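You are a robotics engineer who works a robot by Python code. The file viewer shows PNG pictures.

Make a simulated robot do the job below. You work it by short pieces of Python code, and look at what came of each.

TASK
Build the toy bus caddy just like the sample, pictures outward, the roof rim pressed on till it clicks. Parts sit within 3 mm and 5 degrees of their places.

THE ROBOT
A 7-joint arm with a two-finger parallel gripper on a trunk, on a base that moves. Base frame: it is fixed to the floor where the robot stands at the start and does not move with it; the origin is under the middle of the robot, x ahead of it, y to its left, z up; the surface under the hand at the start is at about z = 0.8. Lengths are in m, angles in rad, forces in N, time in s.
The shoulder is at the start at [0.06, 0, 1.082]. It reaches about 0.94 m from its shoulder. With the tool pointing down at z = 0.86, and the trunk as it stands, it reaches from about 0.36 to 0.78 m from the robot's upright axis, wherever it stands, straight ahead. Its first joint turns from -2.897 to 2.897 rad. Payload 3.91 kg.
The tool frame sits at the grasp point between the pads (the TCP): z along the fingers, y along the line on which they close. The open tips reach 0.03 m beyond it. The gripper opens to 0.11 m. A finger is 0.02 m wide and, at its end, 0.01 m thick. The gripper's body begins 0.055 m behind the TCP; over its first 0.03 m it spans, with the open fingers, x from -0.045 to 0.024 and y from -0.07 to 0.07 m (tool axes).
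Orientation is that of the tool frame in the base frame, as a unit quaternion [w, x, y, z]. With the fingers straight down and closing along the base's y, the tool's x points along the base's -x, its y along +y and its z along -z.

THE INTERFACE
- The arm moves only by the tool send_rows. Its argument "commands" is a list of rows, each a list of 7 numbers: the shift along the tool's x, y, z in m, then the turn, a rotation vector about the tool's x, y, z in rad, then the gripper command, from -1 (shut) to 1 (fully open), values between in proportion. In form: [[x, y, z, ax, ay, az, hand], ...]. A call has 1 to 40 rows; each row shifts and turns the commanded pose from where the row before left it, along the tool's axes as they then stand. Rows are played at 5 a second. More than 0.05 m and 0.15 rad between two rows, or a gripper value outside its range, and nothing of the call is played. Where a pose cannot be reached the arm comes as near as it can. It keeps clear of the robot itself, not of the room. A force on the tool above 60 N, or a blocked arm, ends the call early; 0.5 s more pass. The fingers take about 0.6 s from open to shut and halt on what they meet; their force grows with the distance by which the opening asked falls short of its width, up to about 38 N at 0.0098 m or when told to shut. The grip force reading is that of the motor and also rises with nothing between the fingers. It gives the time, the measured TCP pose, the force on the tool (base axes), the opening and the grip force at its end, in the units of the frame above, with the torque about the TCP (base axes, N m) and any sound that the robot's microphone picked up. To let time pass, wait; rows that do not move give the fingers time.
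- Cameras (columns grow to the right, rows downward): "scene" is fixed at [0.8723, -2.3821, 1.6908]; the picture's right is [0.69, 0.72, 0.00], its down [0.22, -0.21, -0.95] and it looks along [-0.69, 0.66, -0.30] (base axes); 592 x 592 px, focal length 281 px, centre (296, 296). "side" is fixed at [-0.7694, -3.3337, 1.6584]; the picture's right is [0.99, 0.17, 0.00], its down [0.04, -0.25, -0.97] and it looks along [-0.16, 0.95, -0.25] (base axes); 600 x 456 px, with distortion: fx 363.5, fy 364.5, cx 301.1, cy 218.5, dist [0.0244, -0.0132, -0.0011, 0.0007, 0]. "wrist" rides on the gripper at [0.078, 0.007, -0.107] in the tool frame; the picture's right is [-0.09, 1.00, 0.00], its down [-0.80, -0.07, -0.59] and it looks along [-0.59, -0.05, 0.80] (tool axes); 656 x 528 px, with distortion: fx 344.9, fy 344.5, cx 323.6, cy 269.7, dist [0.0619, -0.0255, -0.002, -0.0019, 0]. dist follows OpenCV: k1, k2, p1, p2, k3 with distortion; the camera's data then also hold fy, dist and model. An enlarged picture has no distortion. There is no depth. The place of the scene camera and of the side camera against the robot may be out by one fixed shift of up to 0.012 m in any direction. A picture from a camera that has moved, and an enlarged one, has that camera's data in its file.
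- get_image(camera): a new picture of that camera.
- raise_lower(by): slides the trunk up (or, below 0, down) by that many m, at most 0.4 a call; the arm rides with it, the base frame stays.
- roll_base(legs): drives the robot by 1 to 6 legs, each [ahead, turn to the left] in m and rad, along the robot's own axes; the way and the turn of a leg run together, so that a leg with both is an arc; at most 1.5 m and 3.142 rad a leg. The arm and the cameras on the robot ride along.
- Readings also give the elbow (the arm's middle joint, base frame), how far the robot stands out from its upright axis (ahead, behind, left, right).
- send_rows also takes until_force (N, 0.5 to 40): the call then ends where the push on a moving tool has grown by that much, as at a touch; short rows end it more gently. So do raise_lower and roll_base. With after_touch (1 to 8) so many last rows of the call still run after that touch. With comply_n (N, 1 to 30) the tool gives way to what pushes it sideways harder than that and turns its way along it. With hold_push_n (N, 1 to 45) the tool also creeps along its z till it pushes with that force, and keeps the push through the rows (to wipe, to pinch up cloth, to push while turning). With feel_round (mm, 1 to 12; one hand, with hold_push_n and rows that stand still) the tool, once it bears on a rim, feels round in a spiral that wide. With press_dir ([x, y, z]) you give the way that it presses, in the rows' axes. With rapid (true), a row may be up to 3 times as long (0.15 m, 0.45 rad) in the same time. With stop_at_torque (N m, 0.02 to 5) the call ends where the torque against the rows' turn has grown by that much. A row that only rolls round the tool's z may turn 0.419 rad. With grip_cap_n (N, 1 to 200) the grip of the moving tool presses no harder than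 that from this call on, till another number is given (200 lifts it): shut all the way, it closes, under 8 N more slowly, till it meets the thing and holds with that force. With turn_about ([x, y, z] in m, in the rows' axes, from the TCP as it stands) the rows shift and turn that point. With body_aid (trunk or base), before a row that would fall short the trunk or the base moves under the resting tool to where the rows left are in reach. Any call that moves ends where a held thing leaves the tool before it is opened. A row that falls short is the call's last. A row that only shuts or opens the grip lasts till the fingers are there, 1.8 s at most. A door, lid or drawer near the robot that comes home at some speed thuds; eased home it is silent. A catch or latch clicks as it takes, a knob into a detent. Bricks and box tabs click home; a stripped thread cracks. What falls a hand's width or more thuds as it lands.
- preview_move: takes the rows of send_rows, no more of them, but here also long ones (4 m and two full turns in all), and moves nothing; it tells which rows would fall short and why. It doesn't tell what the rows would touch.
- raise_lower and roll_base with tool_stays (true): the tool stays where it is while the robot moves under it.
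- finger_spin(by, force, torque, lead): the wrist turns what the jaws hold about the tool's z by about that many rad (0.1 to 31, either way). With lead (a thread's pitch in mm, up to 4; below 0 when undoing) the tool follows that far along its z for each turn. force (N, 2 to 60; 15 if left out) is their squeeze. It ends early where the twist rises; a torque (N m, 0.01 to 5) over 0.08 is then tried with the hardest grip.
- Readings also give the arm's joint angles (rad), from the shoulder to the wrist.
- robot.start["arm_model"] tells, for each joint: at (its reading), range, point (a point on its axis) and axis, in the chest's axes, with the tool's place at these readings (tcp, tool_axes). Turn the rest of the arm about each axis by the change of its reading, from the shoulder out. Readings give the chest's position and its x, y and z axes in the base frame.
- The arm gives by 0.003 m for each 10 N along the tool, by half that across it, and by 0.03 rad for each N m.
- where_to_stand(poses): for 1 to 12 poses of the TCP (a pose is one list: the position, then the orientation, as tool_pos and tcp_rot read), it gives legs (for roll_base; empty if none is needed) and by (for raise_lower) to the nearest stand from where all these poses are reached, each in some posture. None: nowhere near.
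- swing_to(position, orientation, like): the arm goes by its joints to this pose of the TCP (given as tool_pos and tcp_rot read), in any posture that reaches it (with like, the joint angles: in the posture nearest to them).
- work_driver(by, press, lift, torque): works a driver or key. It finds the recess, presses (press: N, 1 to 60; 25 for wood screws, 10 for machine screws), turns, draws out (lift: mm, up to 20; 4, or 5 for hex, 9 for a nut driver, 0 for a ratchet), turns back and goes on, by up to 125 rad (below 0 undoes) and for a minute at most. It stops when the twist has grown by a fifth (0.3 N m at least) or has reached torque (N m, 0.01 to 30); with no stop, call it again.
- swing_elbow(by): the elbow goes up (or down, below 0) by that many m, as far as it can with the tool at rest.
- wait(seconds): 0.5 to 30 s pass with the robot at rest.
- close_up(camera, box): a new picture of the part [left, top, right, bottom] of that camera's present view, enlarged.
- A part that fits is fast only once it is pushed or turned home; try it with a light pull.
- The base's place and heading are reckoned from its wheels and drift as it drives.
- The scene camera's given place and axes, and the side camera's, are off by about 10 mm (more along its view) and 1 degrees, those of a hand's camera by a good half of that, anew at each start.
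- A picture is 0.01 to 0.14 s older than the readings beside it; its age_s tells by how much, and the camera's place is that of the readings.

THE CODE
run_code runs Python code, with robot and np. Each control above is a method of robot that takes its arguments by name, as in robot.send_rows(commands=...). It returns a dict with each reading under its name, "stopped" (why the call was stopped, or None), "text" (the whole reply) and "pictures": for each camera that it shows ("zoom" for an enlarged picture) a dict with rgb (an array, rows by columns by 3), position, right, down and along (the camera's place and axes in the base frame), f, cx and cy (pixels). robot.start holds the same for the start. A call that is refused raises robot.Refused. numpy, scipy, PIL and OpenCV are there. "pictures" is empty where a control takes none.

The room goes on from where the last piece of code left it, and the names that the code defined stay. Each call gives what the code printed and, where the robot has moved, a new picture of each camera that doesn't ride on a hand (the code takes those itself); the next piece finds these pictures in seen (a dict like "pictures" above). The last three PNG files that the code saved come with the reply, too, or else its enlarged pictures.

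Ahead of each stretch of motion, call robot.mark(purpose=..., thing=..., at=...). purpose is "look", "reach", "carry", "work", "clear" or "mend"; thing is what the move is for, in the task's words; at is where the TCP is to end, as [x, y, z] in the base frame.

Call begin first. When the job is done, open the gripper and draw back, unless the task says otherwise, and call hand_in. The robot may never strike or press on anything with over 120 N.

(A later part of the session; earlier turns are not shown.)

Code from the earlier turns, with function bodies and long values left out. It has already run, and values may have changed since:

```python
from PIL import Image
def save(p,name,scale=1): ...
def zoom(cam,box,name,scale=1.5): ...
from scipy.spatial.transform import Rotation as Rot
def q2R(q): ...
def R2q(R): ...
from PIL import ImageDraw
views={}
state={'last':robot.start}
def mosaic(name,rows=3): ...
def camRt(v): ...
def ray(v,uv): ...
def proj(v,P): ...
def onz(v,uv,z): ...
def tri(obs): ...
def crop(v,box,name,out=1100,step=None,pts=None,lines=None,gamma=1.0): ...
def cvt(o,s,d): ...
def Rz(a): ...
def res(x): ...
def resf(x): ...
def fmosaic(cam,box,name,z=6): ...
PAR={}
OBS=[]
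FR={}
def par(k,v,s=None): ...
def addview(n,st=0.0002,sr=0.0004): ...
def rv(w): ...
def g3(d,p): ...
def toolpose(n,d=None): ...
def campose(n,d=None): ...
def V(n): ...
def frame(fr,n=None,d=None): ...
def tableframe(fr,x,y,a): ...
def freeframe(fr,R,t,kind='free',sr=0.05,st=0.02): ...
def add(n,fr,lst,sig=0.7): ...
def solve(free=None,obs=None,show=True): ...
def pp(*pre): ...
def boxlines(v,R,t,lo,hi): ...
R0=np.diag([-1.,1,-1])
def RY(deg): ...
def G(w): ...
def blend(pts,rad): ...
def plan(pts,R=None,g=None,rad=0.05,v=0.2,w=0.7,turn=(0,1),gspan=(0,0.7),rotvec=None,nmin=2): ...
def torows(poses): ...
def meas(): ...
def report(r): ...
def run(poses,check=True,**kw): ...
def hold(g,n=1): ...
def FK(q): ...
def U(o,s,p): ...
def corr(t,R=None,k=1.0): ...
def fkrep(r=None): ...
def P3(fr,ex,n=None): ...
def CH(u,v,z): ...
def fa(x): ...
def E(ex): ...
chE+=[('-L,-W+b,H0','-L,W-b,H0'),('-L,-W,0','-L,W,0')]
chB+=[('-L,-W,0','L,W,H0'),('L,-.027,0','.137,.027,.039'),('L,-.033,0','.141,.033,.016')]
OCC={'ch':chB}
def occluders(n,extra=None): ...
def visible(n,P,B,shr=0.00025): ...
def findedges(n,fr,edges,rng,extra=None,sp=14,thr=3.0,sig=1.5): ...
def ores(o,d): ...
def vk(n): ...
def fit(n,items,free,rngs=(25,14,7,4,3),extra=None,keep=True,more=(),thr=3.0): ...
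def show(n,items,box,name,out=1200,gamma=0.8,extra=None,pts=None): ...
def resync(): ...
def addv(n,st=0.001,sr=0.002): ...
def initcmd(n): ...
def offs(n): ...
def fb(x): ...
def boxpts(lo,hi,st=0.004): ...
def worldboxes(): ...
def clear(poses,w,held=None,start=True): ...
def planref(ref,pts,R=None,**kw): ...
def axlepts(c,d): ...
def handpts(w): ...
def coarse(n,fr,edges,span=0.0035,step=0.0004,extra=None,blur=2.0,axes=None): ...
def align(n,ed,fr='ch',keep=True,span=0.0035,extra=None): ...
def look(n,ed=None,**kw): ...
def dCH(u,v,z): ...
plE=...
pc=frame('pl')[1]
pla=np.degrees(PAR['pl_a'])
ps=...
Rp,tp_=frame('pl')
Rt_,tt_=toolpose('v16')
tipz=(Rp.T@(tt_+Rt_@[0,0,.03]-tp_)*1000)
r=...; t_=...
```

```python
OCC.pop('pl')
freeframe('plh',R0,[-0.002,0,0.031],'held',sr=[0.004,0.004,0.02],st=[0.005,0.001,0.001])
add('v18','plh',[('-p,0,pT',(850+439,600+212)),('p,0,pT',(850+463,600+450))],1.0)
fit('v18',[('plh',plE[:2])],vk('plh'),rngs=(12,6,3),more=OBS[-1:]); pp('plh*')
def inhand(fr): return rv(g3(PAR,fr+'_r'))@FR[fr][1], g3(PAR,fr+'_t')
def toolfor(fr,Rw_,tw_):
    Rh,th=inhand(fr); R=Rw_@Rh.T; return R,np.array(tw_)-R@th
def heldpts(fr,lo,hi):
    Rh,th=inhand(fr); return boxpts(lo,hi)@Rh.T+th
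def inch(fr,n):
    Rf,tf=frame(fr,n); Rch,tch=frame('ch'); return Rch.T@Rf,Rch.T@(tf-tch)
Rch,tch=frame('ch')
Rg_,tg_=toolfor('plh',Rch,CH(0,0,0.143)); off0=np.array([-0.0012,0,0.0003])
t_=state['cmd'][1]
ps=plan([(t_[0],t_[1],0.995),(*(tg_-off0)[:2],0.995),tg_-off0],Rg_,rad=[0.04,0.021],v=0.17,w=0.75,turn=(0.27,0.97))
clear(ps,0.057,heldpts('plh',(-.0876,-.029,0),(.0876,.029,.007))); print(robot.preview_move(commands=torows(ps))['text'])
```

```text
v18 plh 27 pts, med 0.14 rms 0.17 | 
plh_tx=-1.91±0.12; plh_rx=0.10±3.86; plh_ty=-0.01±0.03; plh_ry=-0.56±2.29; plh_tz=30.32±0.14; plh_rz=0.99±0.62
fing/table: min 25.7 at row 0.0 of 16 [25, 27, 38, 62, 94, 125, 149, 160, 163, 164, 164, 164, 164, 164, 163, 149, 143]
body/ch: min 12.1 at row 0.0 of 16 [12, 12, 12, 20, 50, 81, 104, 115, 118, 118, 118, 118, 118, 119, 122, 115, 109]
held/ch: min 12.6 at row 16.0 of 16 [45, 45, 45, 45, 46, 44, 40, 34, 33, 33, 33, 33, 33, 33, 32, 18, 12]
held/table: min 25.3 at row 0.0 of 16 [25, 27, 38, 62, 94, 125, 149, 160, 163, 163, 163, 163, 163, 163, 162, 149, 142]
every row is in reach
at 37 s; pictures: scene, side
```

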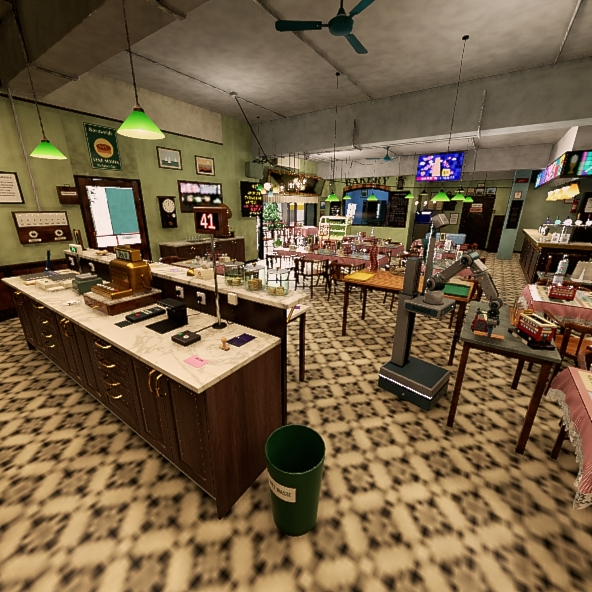

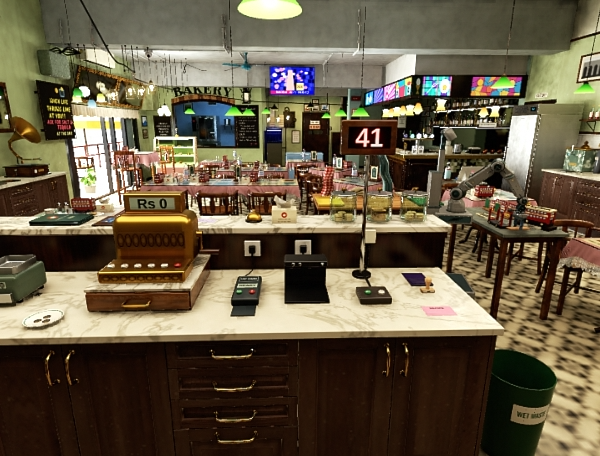

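```python
Rg_,tg2=toolfor('plh',Rch,CH(0,0,0.041))
ps=plan([(t_[0],t_[1],1.0),(*(tg_-off0)[:2],1.0),tg_-off0],Rg_,rad=[0.04,0.024],v=0.17,w=0.75,turn=(0.27,0.94))
sv=state['cmd']; state['cmd']=ps[-1][:2]; ps+=plan([tg2-off0],v=0.09); state['cmd']=sv
r=run(ps); fkrep()
if r['stopped']: resync()
plB={'plh':[('-pL,-pW-.001,0','pL,pW+.001,pT')]}
OCC['ch']=chB+[(f'{su}s-.0176,{sv}.045,0',f'{su}s+.0176,{sv}.057,.035') for su in'+-' for sv in'+-']
look('v19',extra=plB,keep=False)
Rr,tr=inch('plh','v19'); print('plate in chassis',tr*1000,Rot.from_matrix(Rr).as_rotvec()*1000)
show('v19',[('ch',chE),('plh',plE[:2])],[600,0,2000,1400],'a.png',out=1400,extra=plB,pts=proj(V('v19'),P3('plh',['-p,0,pT','p,0,pT'],'v19')))
```

```text
preview: every row is in reach
t 42.9 stop: None | meas [0.4277 0.0106 0.8713] m-c mm [-2.    1.69 -0.71] rot mrad [ 0.6  7.2 -2.3] read-m [ 0.97 -0.71 -0.36] F [-0.4, -0.2, -1.0] T [0.02, -0.03, 0.01] w 0.0572 gf 22.2
    ["joints allow a turn about the tool's z of: [5.76, -2.443]"]
FK-c [ 0.14  0.75 -1.6 ] [ 0.1  7.5 -2.4] read-c [-1.04  0.97 -1.07] [ 0.1  5.6 -2.6] chest [0.0011, 0.0005, 1.0808] q [0.456, 0.586, 0.555, 2.293, -0.737, 0.449, -1.044]
v19 ch 59 pts, med 1.47 rms 1.8 | 
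v19 true-cmd mm [-0.7  -0.6   0.29] mrad [-0.3  6.9 -3.9]
plate in chassis [-0.6501 -0.1813 40.9898] [ 6.841  -0.9802 -3.9263]
a.png origin 600 0 scale 1.0
at 43 s; pictures: scene, side, a.png
```

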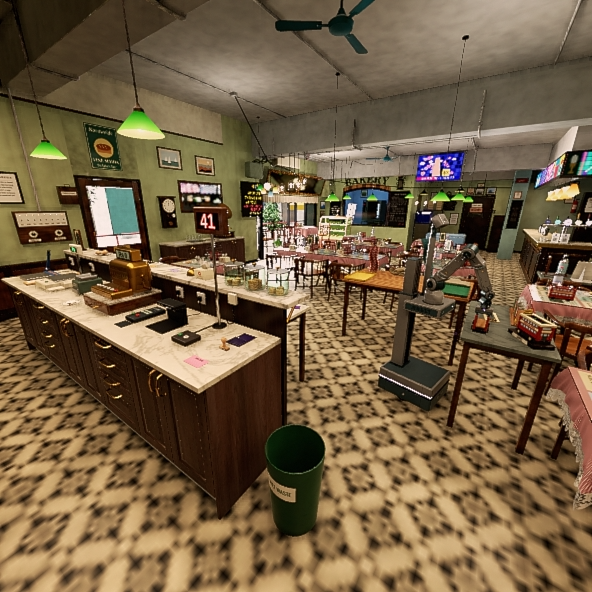

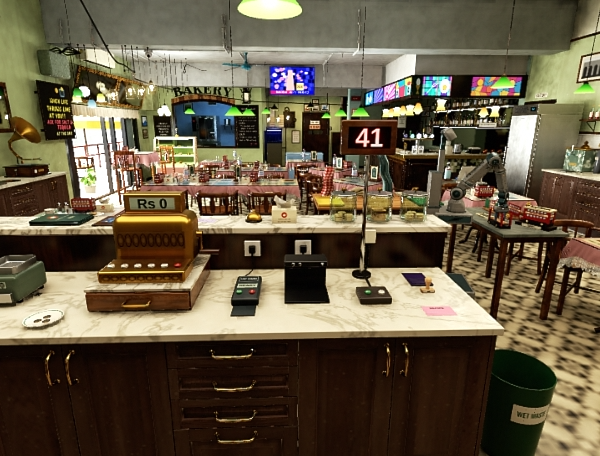

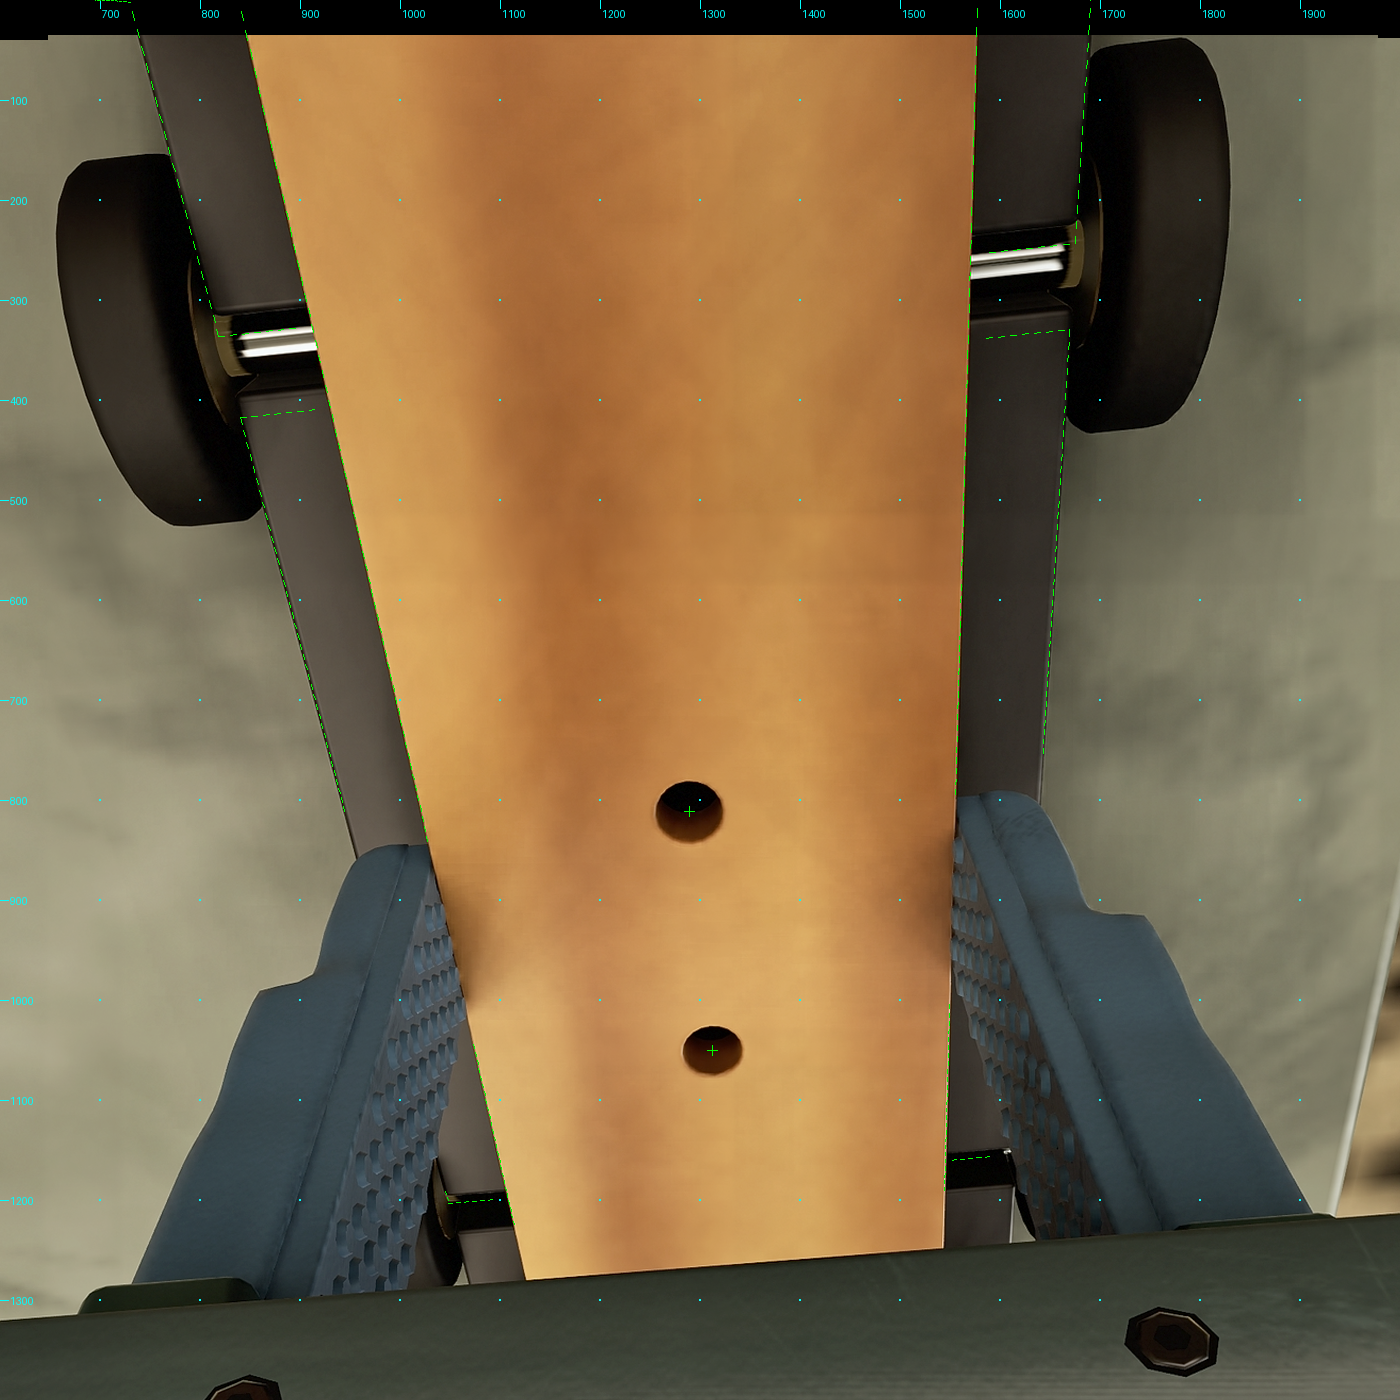

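```python
def tiles(n,centers,name,half=50,s=4,gamma=0.6,cols=4,pts=None):
    v=views[n]; ims=[]
    for c in centers:
        l,t=int(c[0]-half),int(c[1]-half); im=Image.fromarray(v['rgb']).crop((l,t,l+2*half,t+2*half)).resize((2*half*s,2*half*s),Image.BICUBIC)
        im=Image.fromarray((255*(np.asarray(im)/255.)**gamma).astype(np.uint8)); d=ImageDraw.Draw(im); d.text((3,3),f'{l},{t}',fill=(0,255,255)); d.rectangle([0,0,2*half*s,2*half*s],outline=(255,255,255))
        for u in ([] if pts is None else pts):
            x,y=(u[0]-l)*s,(u[1]-t)*s; d.line([(x-5,y),(x+5,y)],fill=(0,255,0)); d.line([(x,y-5),(x,y+5)],fill=(0,255,0))
        ims.append(np.asarray(im))
    while len(ims)%cols: ims.append(np.zeros_like(ims[0]))
    Image.fromarray(np.vstack([np.hstack(ims[i:i+cols]) for i in range(0,len(ims),cols)])).save(name)
sl=cvt((600,0),1,[('-s-sw,-W,H0',(212,313)),('-s+sw,-W,H0',(236,394)),('-s-sw,W,H0',(1077,221)),('-s+sw,W,H0',(1071,306)),('s-sw,W,H0',(1011,1150)),('s-sw,-W,H0',(444,1196))])
add('v19','ch',sl,2.0); solve(vk('v19'),OBS[-1:]); OBS.pop()
fit('v19',[('ch',chE)],vk('v19'),rngs=(4,3),extra=plB,keep=False,thr=2); offs('v19')
Rr,tr=inch('plh','v19'); print('plate in chassis',tr*1000,Rot.from_matrix(Rr).as_rotvec()*1000)
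ex=[f'{a}s{b}sw,{c}W,H0' for a in'+-' for b in'+-' for c in'+-']
tiles('v19',[(840,355),(1660,265),(1060,1210),(1600,1170)],'a.png',half=60,s=3,pts=proj(V('v19'),P3('ch',ex)))
```

```text
v19/ch:2.39(5.4)
v19 ch 63 pts, med 1.05 rms 1.44 | 
v19 true-cmd mm [-1.18  1.43 -0.04] mrad [-0.7  6.2 -3.5]
plate in chassis [ 1.4176 -0.0992 40.6572] [ 6.2562 -0.4658 -3.5432]
at 43 s; pictures: a.png
```

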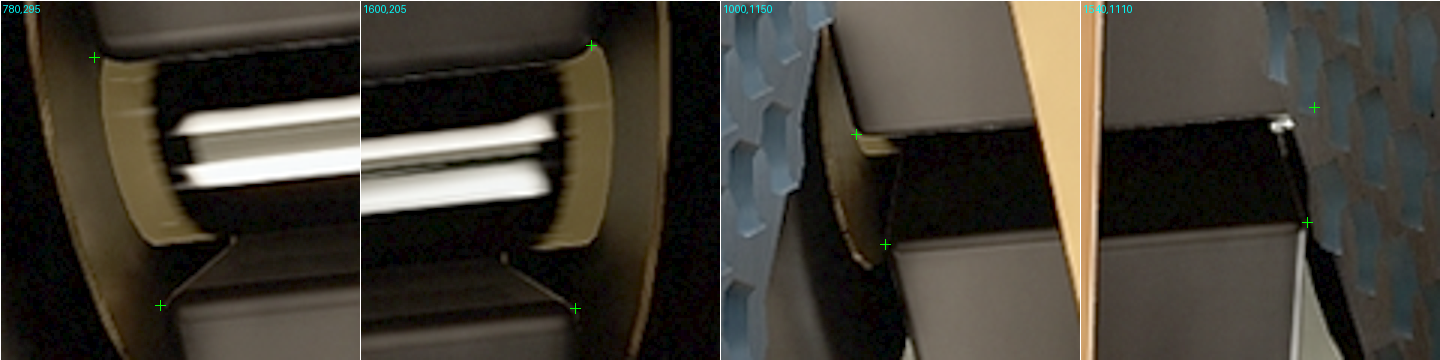

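```python
def aim(fr,n,Rd,td,k=1.0,kr=0.7):
    """commanded pose that brings held frame fr to (Rd,td) given in the chassis frame, from view n"""
    Rch,tch=frame('ch'); R,t=toolfor(fr,Rch@Rd,Rch@np.array(td)+tch); Rn,tn=toolpose(n); Rc,tc=views[n]['cmd']
    return rv(-kr*Rot.from_matrix(Rn@Rc.T).as_rotvec())@R, t-k*(tn-tc)
Ra,ta=aim('plh','v19',np.eye(3),(0,0,0.0375)); _,tb=aim('plh','v19',np.eye(3),(0,0,0.0253))
r=run(plan([ta,tb],Ra,rad=0.002,v=0.015,turn=(0,0.3)),check=False,until_force=4); fkrep()
if r['stopped']: resync()
mosaic('v20'); crop(views['v20'],[700,150,1900,1300],'a.png',out=1000)
zoom('side',[486,207,516,230],'b.png',1.5)
```

```text
t 44.7 stop: stopped in row 7: the force on the tool changed by as much as was asked; the commanded pose now lies on the row's line, as far along as the tool got | meas [0.428  0.0095 0.8608] m-c mm [-1.7   2.04  4.2 ] rot mrad [ 0.9 -1.3  2.8] read-m [ 0.78 -0.94 -0.32] F [-1.5, 1.2, -1.3] T [0.0, 0.07, 0.03] w 0.0572 gf 22.4
    ["joints allow a turn about the tool's z of: [5.76, -2.443]", "stopped in row 7: the force on the tool changed by as much as was asked; the commanded pose now lies on the row's line, as far along as the tool got"]
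FK-c [0.47 1.24 3.79] [ 0.2 -0.6  5.3] read-c [-0.92  1.1   3.88] [1.9 0.3 4.9] chest [0.001, 0.0004, 1.0808] q [0.424, 0.602, 0.513, 2.299, -0.778, 0.407, -1.018]
a.png origin 700 150 scale 0.8333
at 45 s; pictures: scene, side, a.png, b.png
```

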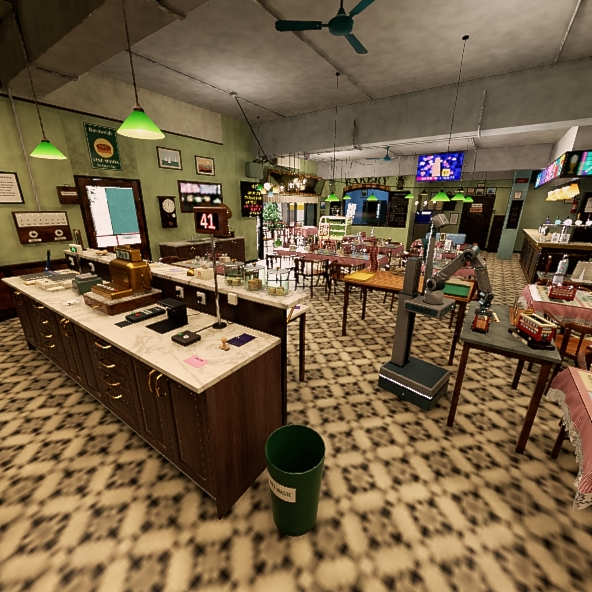

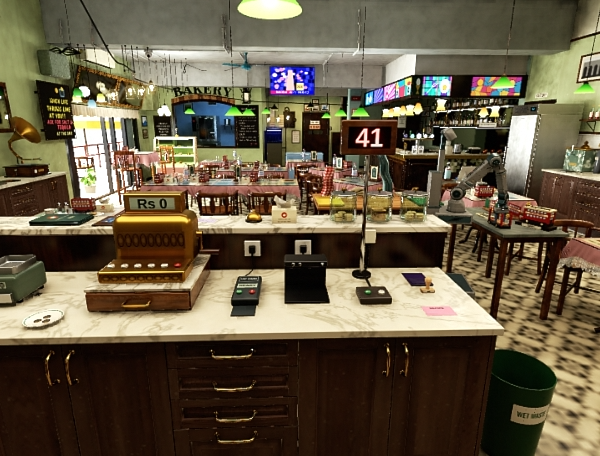

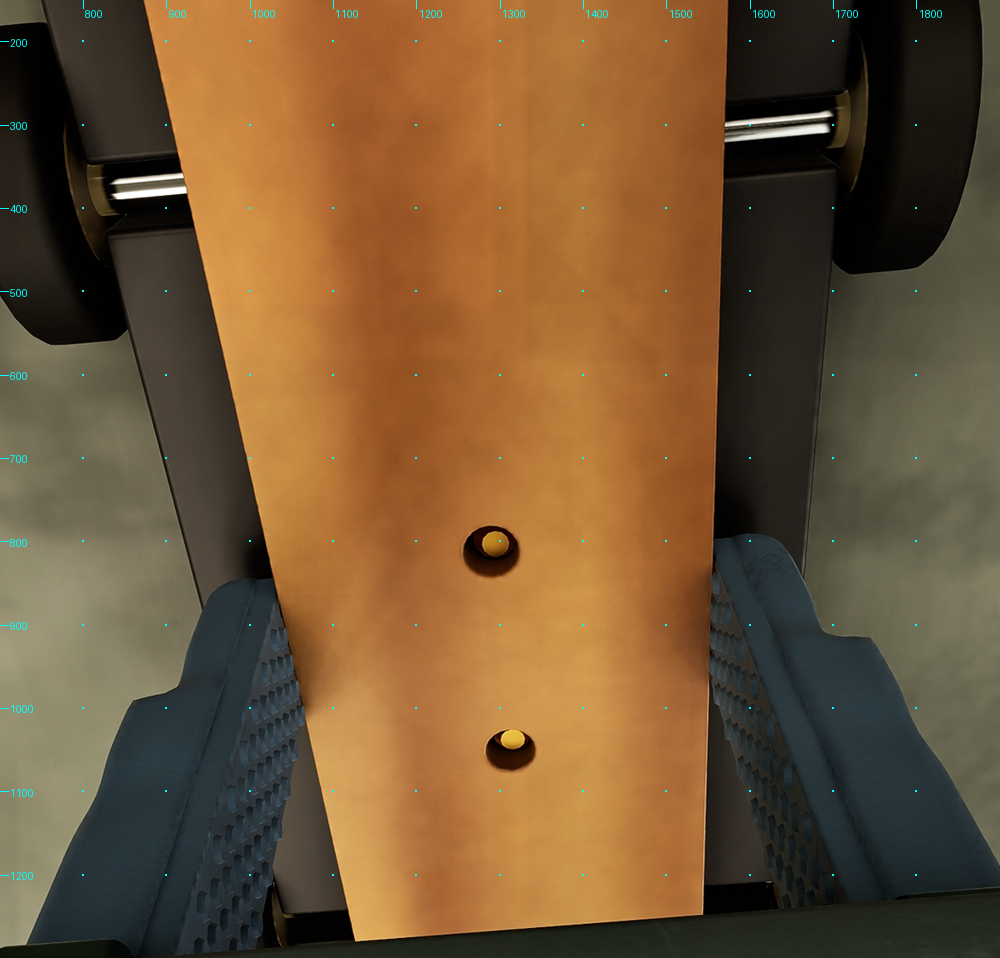

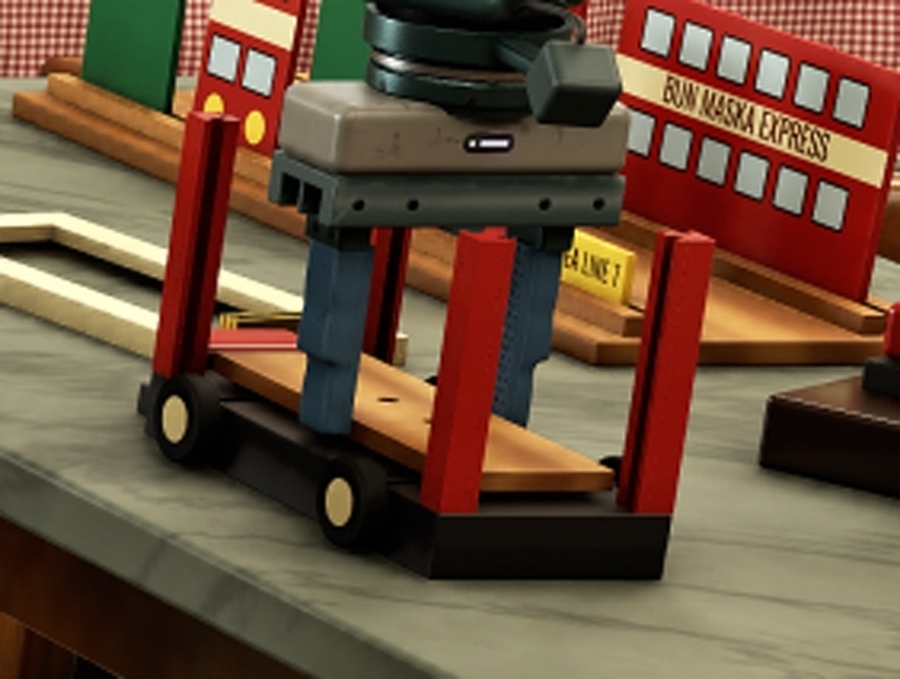

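```python
state['cmd']=(Ra.copy(),np.array([tb[0],tb[1],0.8608]))
def online(zoff=0.0):
    R,t=state['cmd']; t=t.copy(); t[2]=(state['meas'][1][2]+state['last']['tool_pos'][2])/2-zoff; state['cmd']=(R,t)
t_=state['cmd'][1]
r=run(plan([t_+dCH(.3,.5,-1),t_+dCH(.3,.5,-5.2)],Rz(-0.003)@Ra,rad=0.001,v=0.012),check=False,until_force=12); fkrep()
if r['stopped']: online()
mosaic('v21'); crop(views['v21'],[700,150,1900,1300],'a.png',out=1000)
zoom('side',[486,207,516,230],'b.png',1.5)
```

```text
t 45.9 stop: None | meas [0.4276 0.0084 0.8581] m-c mm [-1.58  0.66  2.54] rot mrad [ 2.4 -1.8 -2.1] read-m [ 1.01  0.44 -0.94] F [0.0, 1.1, 1.6] T [0.02, -0.01, 0.02] w 0.0572 gf 22.4
    ["joints allow a turn about the tool's z of: [5.934, -2.443]"]
FK-c [-0.4   0.44  1.06] [ 1.5 -2.2 -1.2] read-c [-0.57  1.1   1.6 ] [ 0.6 -1.3 -3.6] chest [0.001, 0.0006, 1.0808] q [0.414, 0.607, 0.497, 2.304, -0.789, 0.391, -1.0]
a.png origin 700 150 scale 0.8333
at 46 s; pictures: scene, side, a.png, b.png
```

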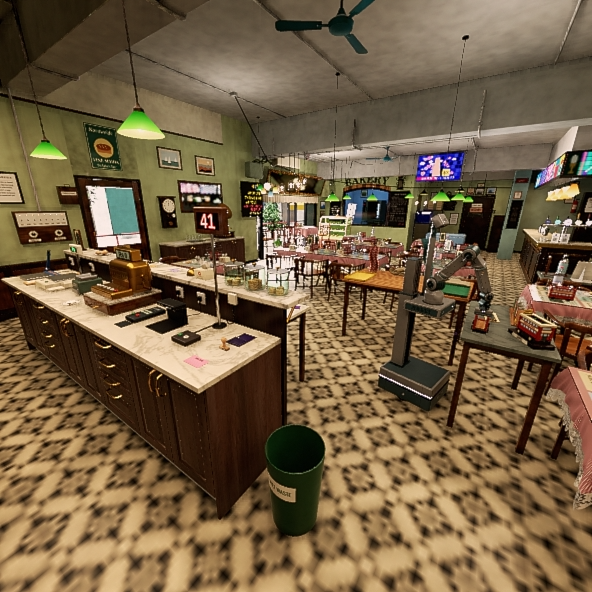

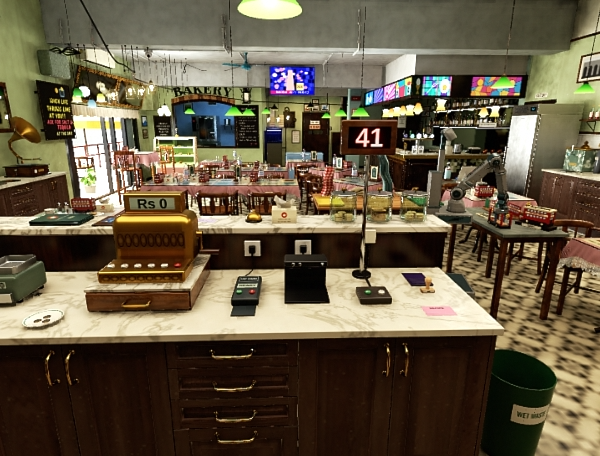

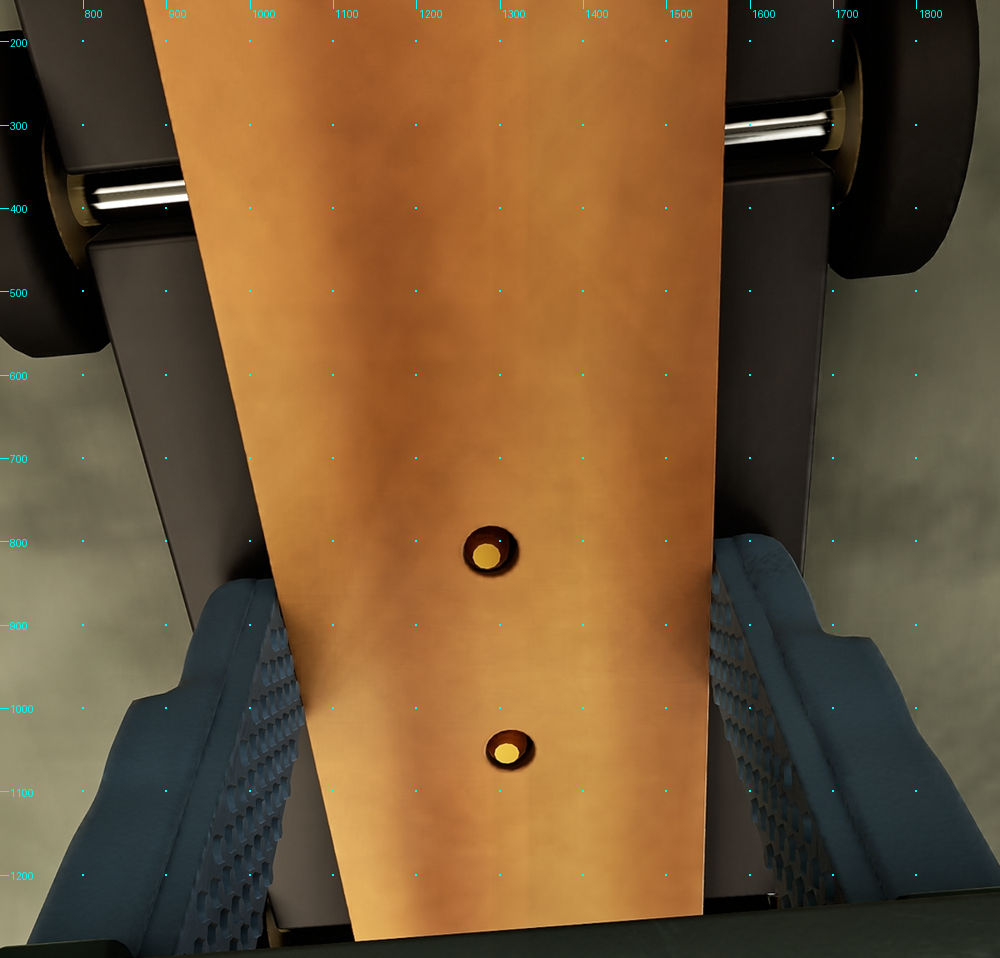

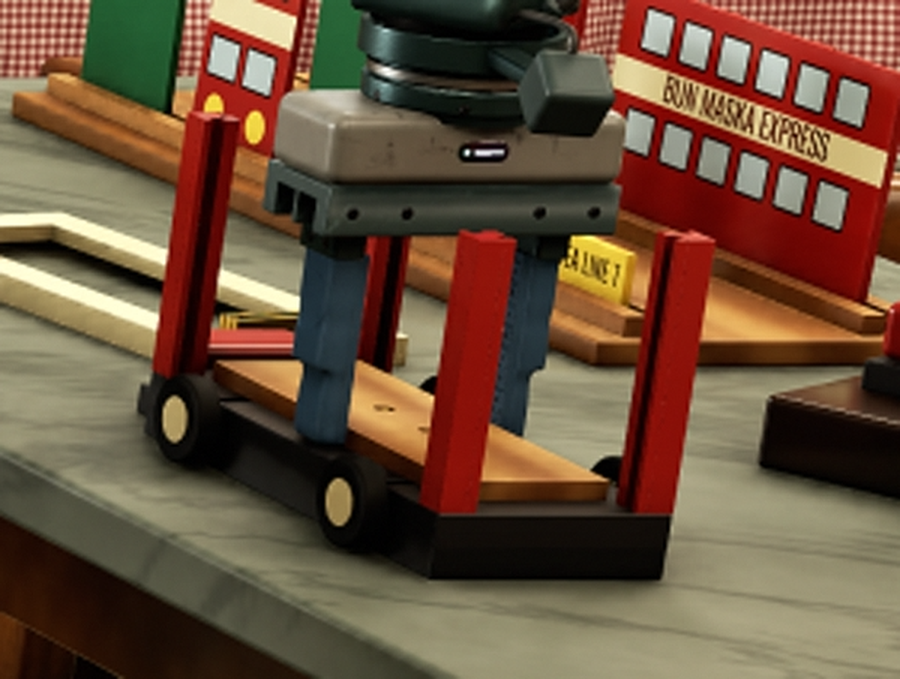

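```python
addv('v21',0.001,0.001)
add('v21','ch',cvt((700,150),0.8333,[('-s-sw,-W,H0',(65,172)),('-s+sw,-W,H0',(86,246)),('-s-sw,W,H0',(840,92)),('-s+sw,W,H0',(833,171)),('-p,0,H0+ph',(486.5,556)),('p,0,H0+ph',(507,753))]),1.5); solve(vk('v21'),OBS[-1:])
fit('v21',[('ch',chE)],vk('v21'),rngs=(4,3),extra=plB,keep=False,thr=2,more=OBS[-1:]); OBS.pop(); offs('v21')
print('plate in chassis',inch('plh','v21')[1]*1000,PAR['H0'])
S=V('sc0'); print('table corners',[onz(S,np.array(p)/1.2755,0.8) for p in[(122,194),(1203,368)]],onz(V('v0'),(266,394),0.8),[onz(V('v1'),p,0.8) for p in[(795,40),(1028,960)]])
gb=fmosaic('scene',[330,250,500,430],'gb',z=4); crop(gb,[0,0,2040,2160],'a.png',out=1440,gamma=0.8)
gc=fmosaic('side',[410,160,500,300],'gc',z=4); crop(gc,[0,0,1080,1680],'b.png',out=1120,gamma=0.8)
```

```text
v21/ch:1.13(2.0)
v21 ch 64 pts, med 1.71 rms 1.99 | 
v21 true-cmd mm [-1.26  0.5   2.75] mrad [ 1.9 -2.2 -1.7]
plate in chassis [-0.5677  0.5351 27.0823] 0.025542111951987415
table corners [array([0.1679, 0.7093, 0.8   ]), array([0.6994, 0.8254, 0.8   ])] [ 0.3779 -0.2583  0.8   ] [array([0.2611, 0.2862, 0.8   ]), array([0.2908, 0.1434, 0.8   ])]
a.png origin 0 0 scale 0.6667
b.png origin 0 0 scale 0.6667
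at 46 s; pictures: a.png, b.png
```

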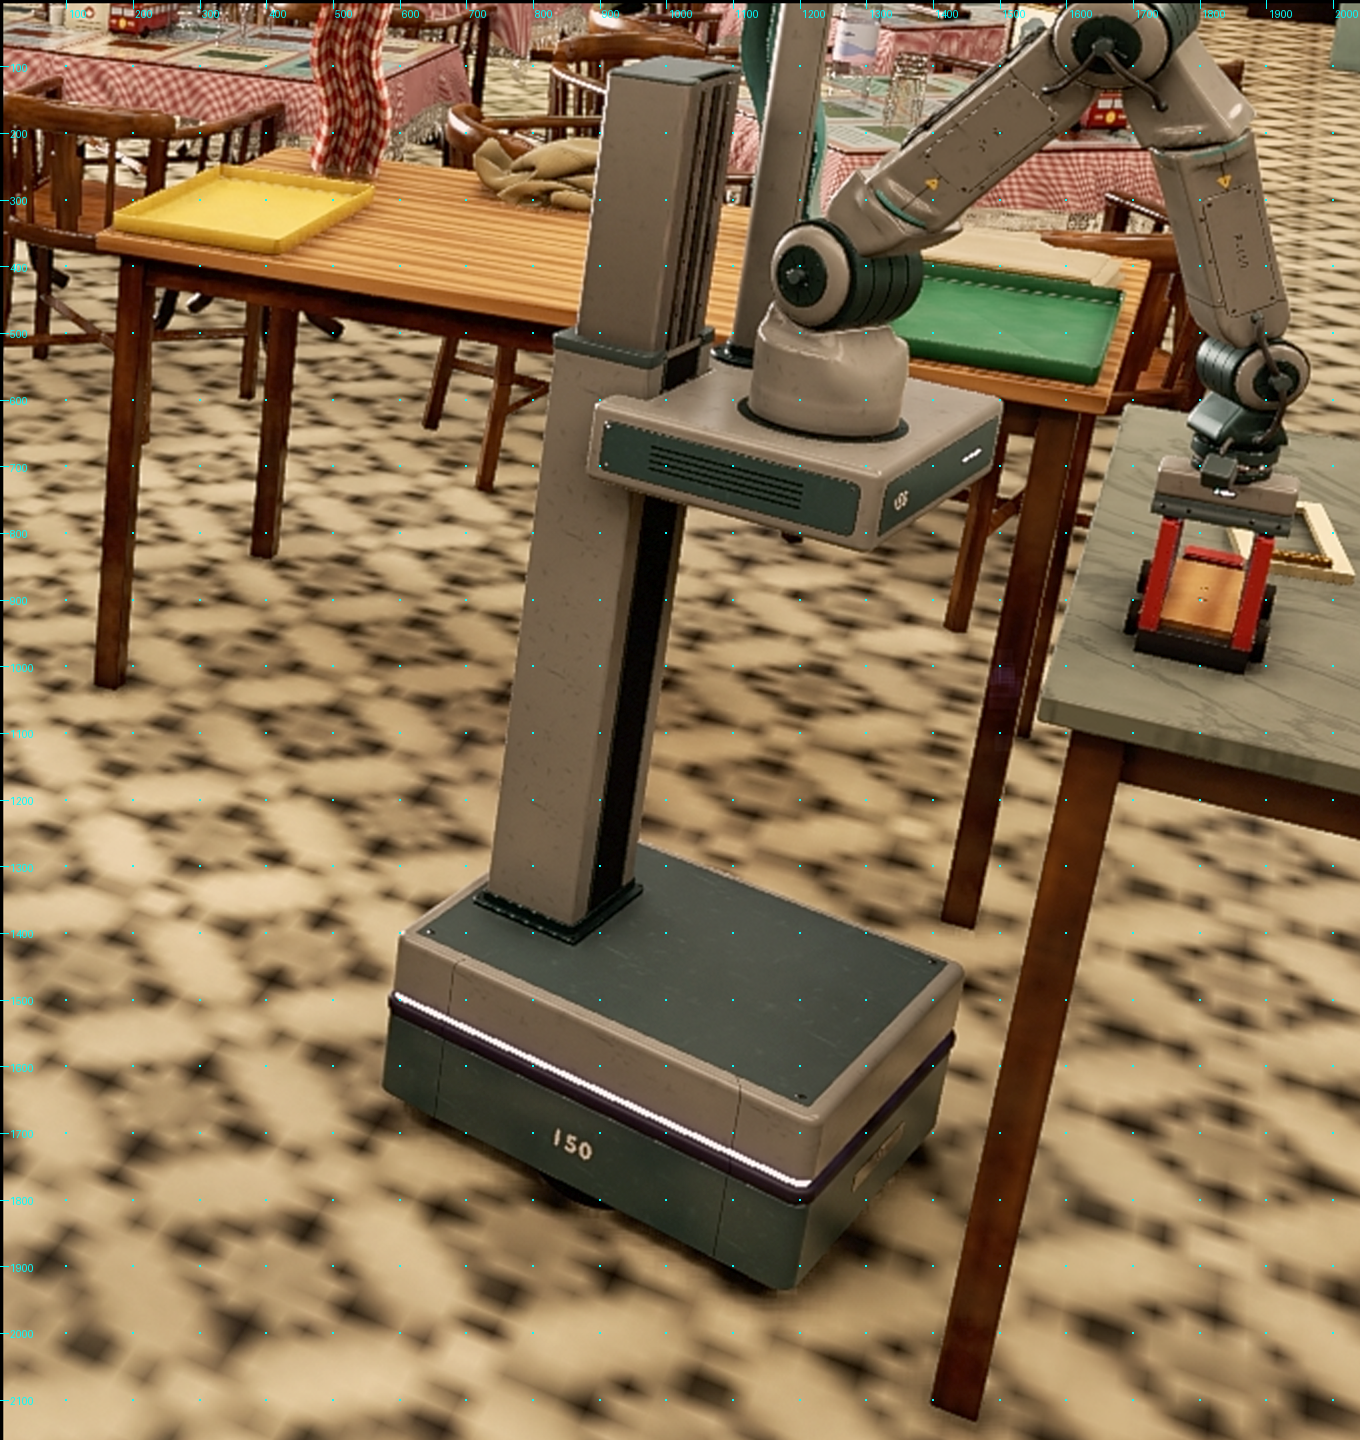

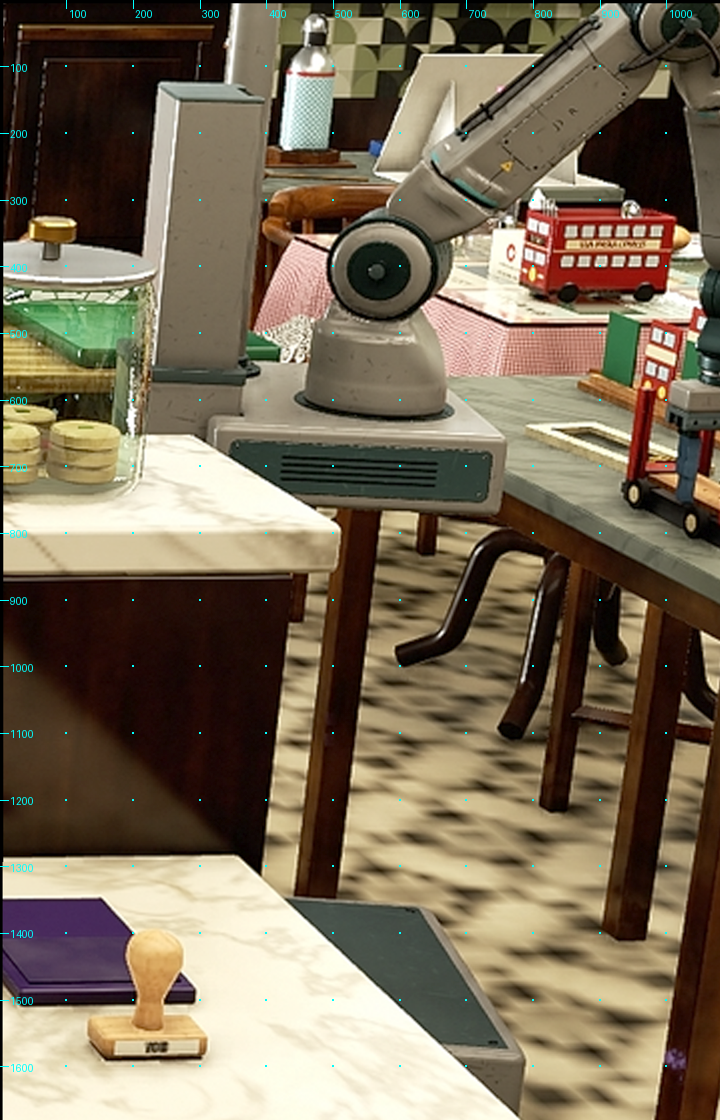

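```python
S=V('gb'); Dd=V('gc'); k=1.5
for nm,a,b in[('chest FR top',(878,474),(505,428)),('chest FR bot',(866,552),(500,515)),('chest RR top',(594,404),(215,420)),('base FR',(820,1117),(524,1060)),('base FL',(966,968),(428,908))]:
    P,e=tri([(S,np.array(a)*k),(Dd,np.array(b)*k)]); print(nm,P,float(e[0]))
    if nm=='chest FR top': zc=P[2]
    if nm=='base FR': zb=P[2]
print('chest FL',onz(S,np.array((1003,401))*k,zc),'base RR',onz(S,np.array((399,931))*k,zb))
print('legs',[onz(S,np.array(p)*k,0) for p in[(931,1408),(978,1421),(941,922),(973,930),(110,688)]],[onz(Dd,np.array(p)*k,0) for p in[(625,940),(555,812)]])
for z in(0.75,0.8,0.85): print('orange',[onz(S,np.array(p)*k,z) for p in[(1108,398),(98,235),(1150,262)]])
print(robot.where_to_stand(poses=[[*p,*R2q(RY(101.5))] for p in[(0.637,0.602,0.92),(0.637,0.602,1.0),(0.52,0.653,0.92),(0.683,0.389,0.92),(0.39,0.003,0.93),(0.39,0.003,1.06),(0.41,0.108,0.93),(0.446,-0.087,0.93),(0.425,0.325,0.835)]])['text'])
```

```text
chest FR top [ 0.1655 -0.124   0.9248] 6.08
chest FR bot [ 0.1686 -0.1276  0.8366] 0.57
chest RR top [-0.1294 -0.1213  0.9214] 4.65
base FR [ 0.2414 -0.1969  0.2436] 4.37
base FL [0.2419 0.2131 0.2459] 0.71
chest FL [0.1751 0.1922 0.9248] base RR [-0.248  -0.1937  0.2436]
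legs [array([ 0.3986, -0.2226,  0.    ]), array([ 0.4376, -0.2064, -0.    ]), array([0.064 , 0.7536, 0.    ]), array([0.1021, 0.7645, 0.    ]), array([-1.1823,  0.493 ,  0.    ])] [array([0.6614, 0.7541, 0.    ]), array([0.7107, 1.2615, 0.    ])]
orange [array([0.1011, 0.8973, 0.75  ]), array([-1.337 ,  0.5912,  0.75  ]), array([-0.0802,  1.727 ,  0.75  ])]
orange [array([0.1433, 0.7231, 0.8   ]), array([-1.2183,  0.4332,  0.8   ]), array([-0.0283,  1.5086,  0.8   ])]
orange [array([0.1855, 0.5488, 0.85  ]), array([-1.0996,  0.2752,  0.85  ]), array([0.0235, 1.2903, 0.85  ])]
legs: [[0.0, 1.326], [0.3092, 0.0], [0.0, -1.326]]
by: 0.0
at 46 s; pictures: scene, side
```

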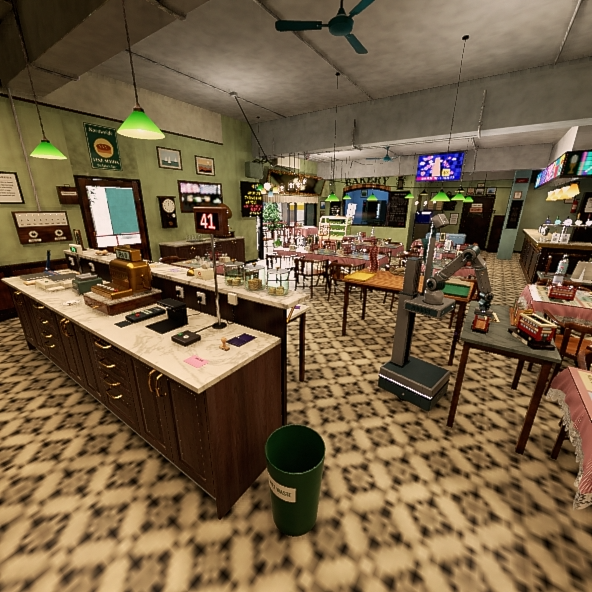

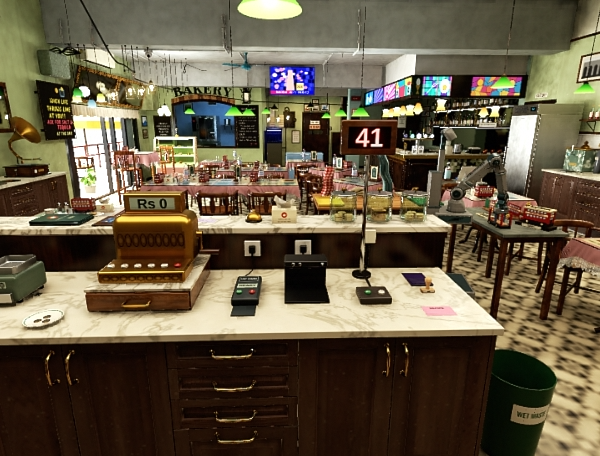

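```python
t_=state['cmd'][1]
robot.mark(purpose='clear',thing='floor plate',at=[0.44,0.03,1.03])
ps=hold(G(0.07),1); state['g']=G(0.07)
ps+=plan([(t_[0],t_[1],0.97),(0.44,0.03,1.03)],rad=0.05,v=0.18)
r=run(ps,check=False,grip_cap_n=200); fkrep()
OCC['ch']+=[('-pL,-pW-.001,H0','pL,pW+.001,H0+pT')]
look('v22')
freeframe('plc',frame('ch')[0],CH(0,0,PAR['H0']),'free',sr=[.003,.003,.03],st=[.002,.002,.003])
fit('v22',[('plc',plE[:4])],vk('plc'),rngs=(8,5,3),keep=False,extra=None); print(inch('plc','v22')[1]*1000)
show('v22',[('ch',chE),('plc',plE[:4])],[500,0,2100,1400],'a.png',out=1400)
zoom('side',[486,207,516,230],'b.png',1.5)
```

```text
t 48.3 stop: None | meas [0.4394 0.0318 1.0304] m-c mm [-0.57  1.76  0.39] rot mrad [-4.9  2.  -0.1] read-m [ 1.57 -0.06  0.01] F [-0.8, -0.8, 0.0] T [-0.02, 0.05, 0.02] w 0.0702 gf 0.1
    ["joints allow a turn about the tool's z of: [4.712, -2.443]"]
FK-c [ 1.    1.42 -0.31] [-5.7  4.1  0.4] read-c [1.  1.7 0.4] [-4.   2.6 -0.8] chest [0.0008, 0.0005, 1.0808] q [0.731, 0.264, 0.918, 2.161, -0.29, 0.84, -1.388]
v22 ch 353 pts, med 0.35 rms 0.75 | 
v22 true-cmd mm [0.22 1.16 0.46] mrad [-5.5  2.  -0.2]
v22 plc 57 pts, med 0.04 rms 0.19 | 
[-0.4818  0.5342 26.3802]
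a.png origin 500 0 scale 0.875
at 48 s; pictures: scene, side, a.png, b.png
```

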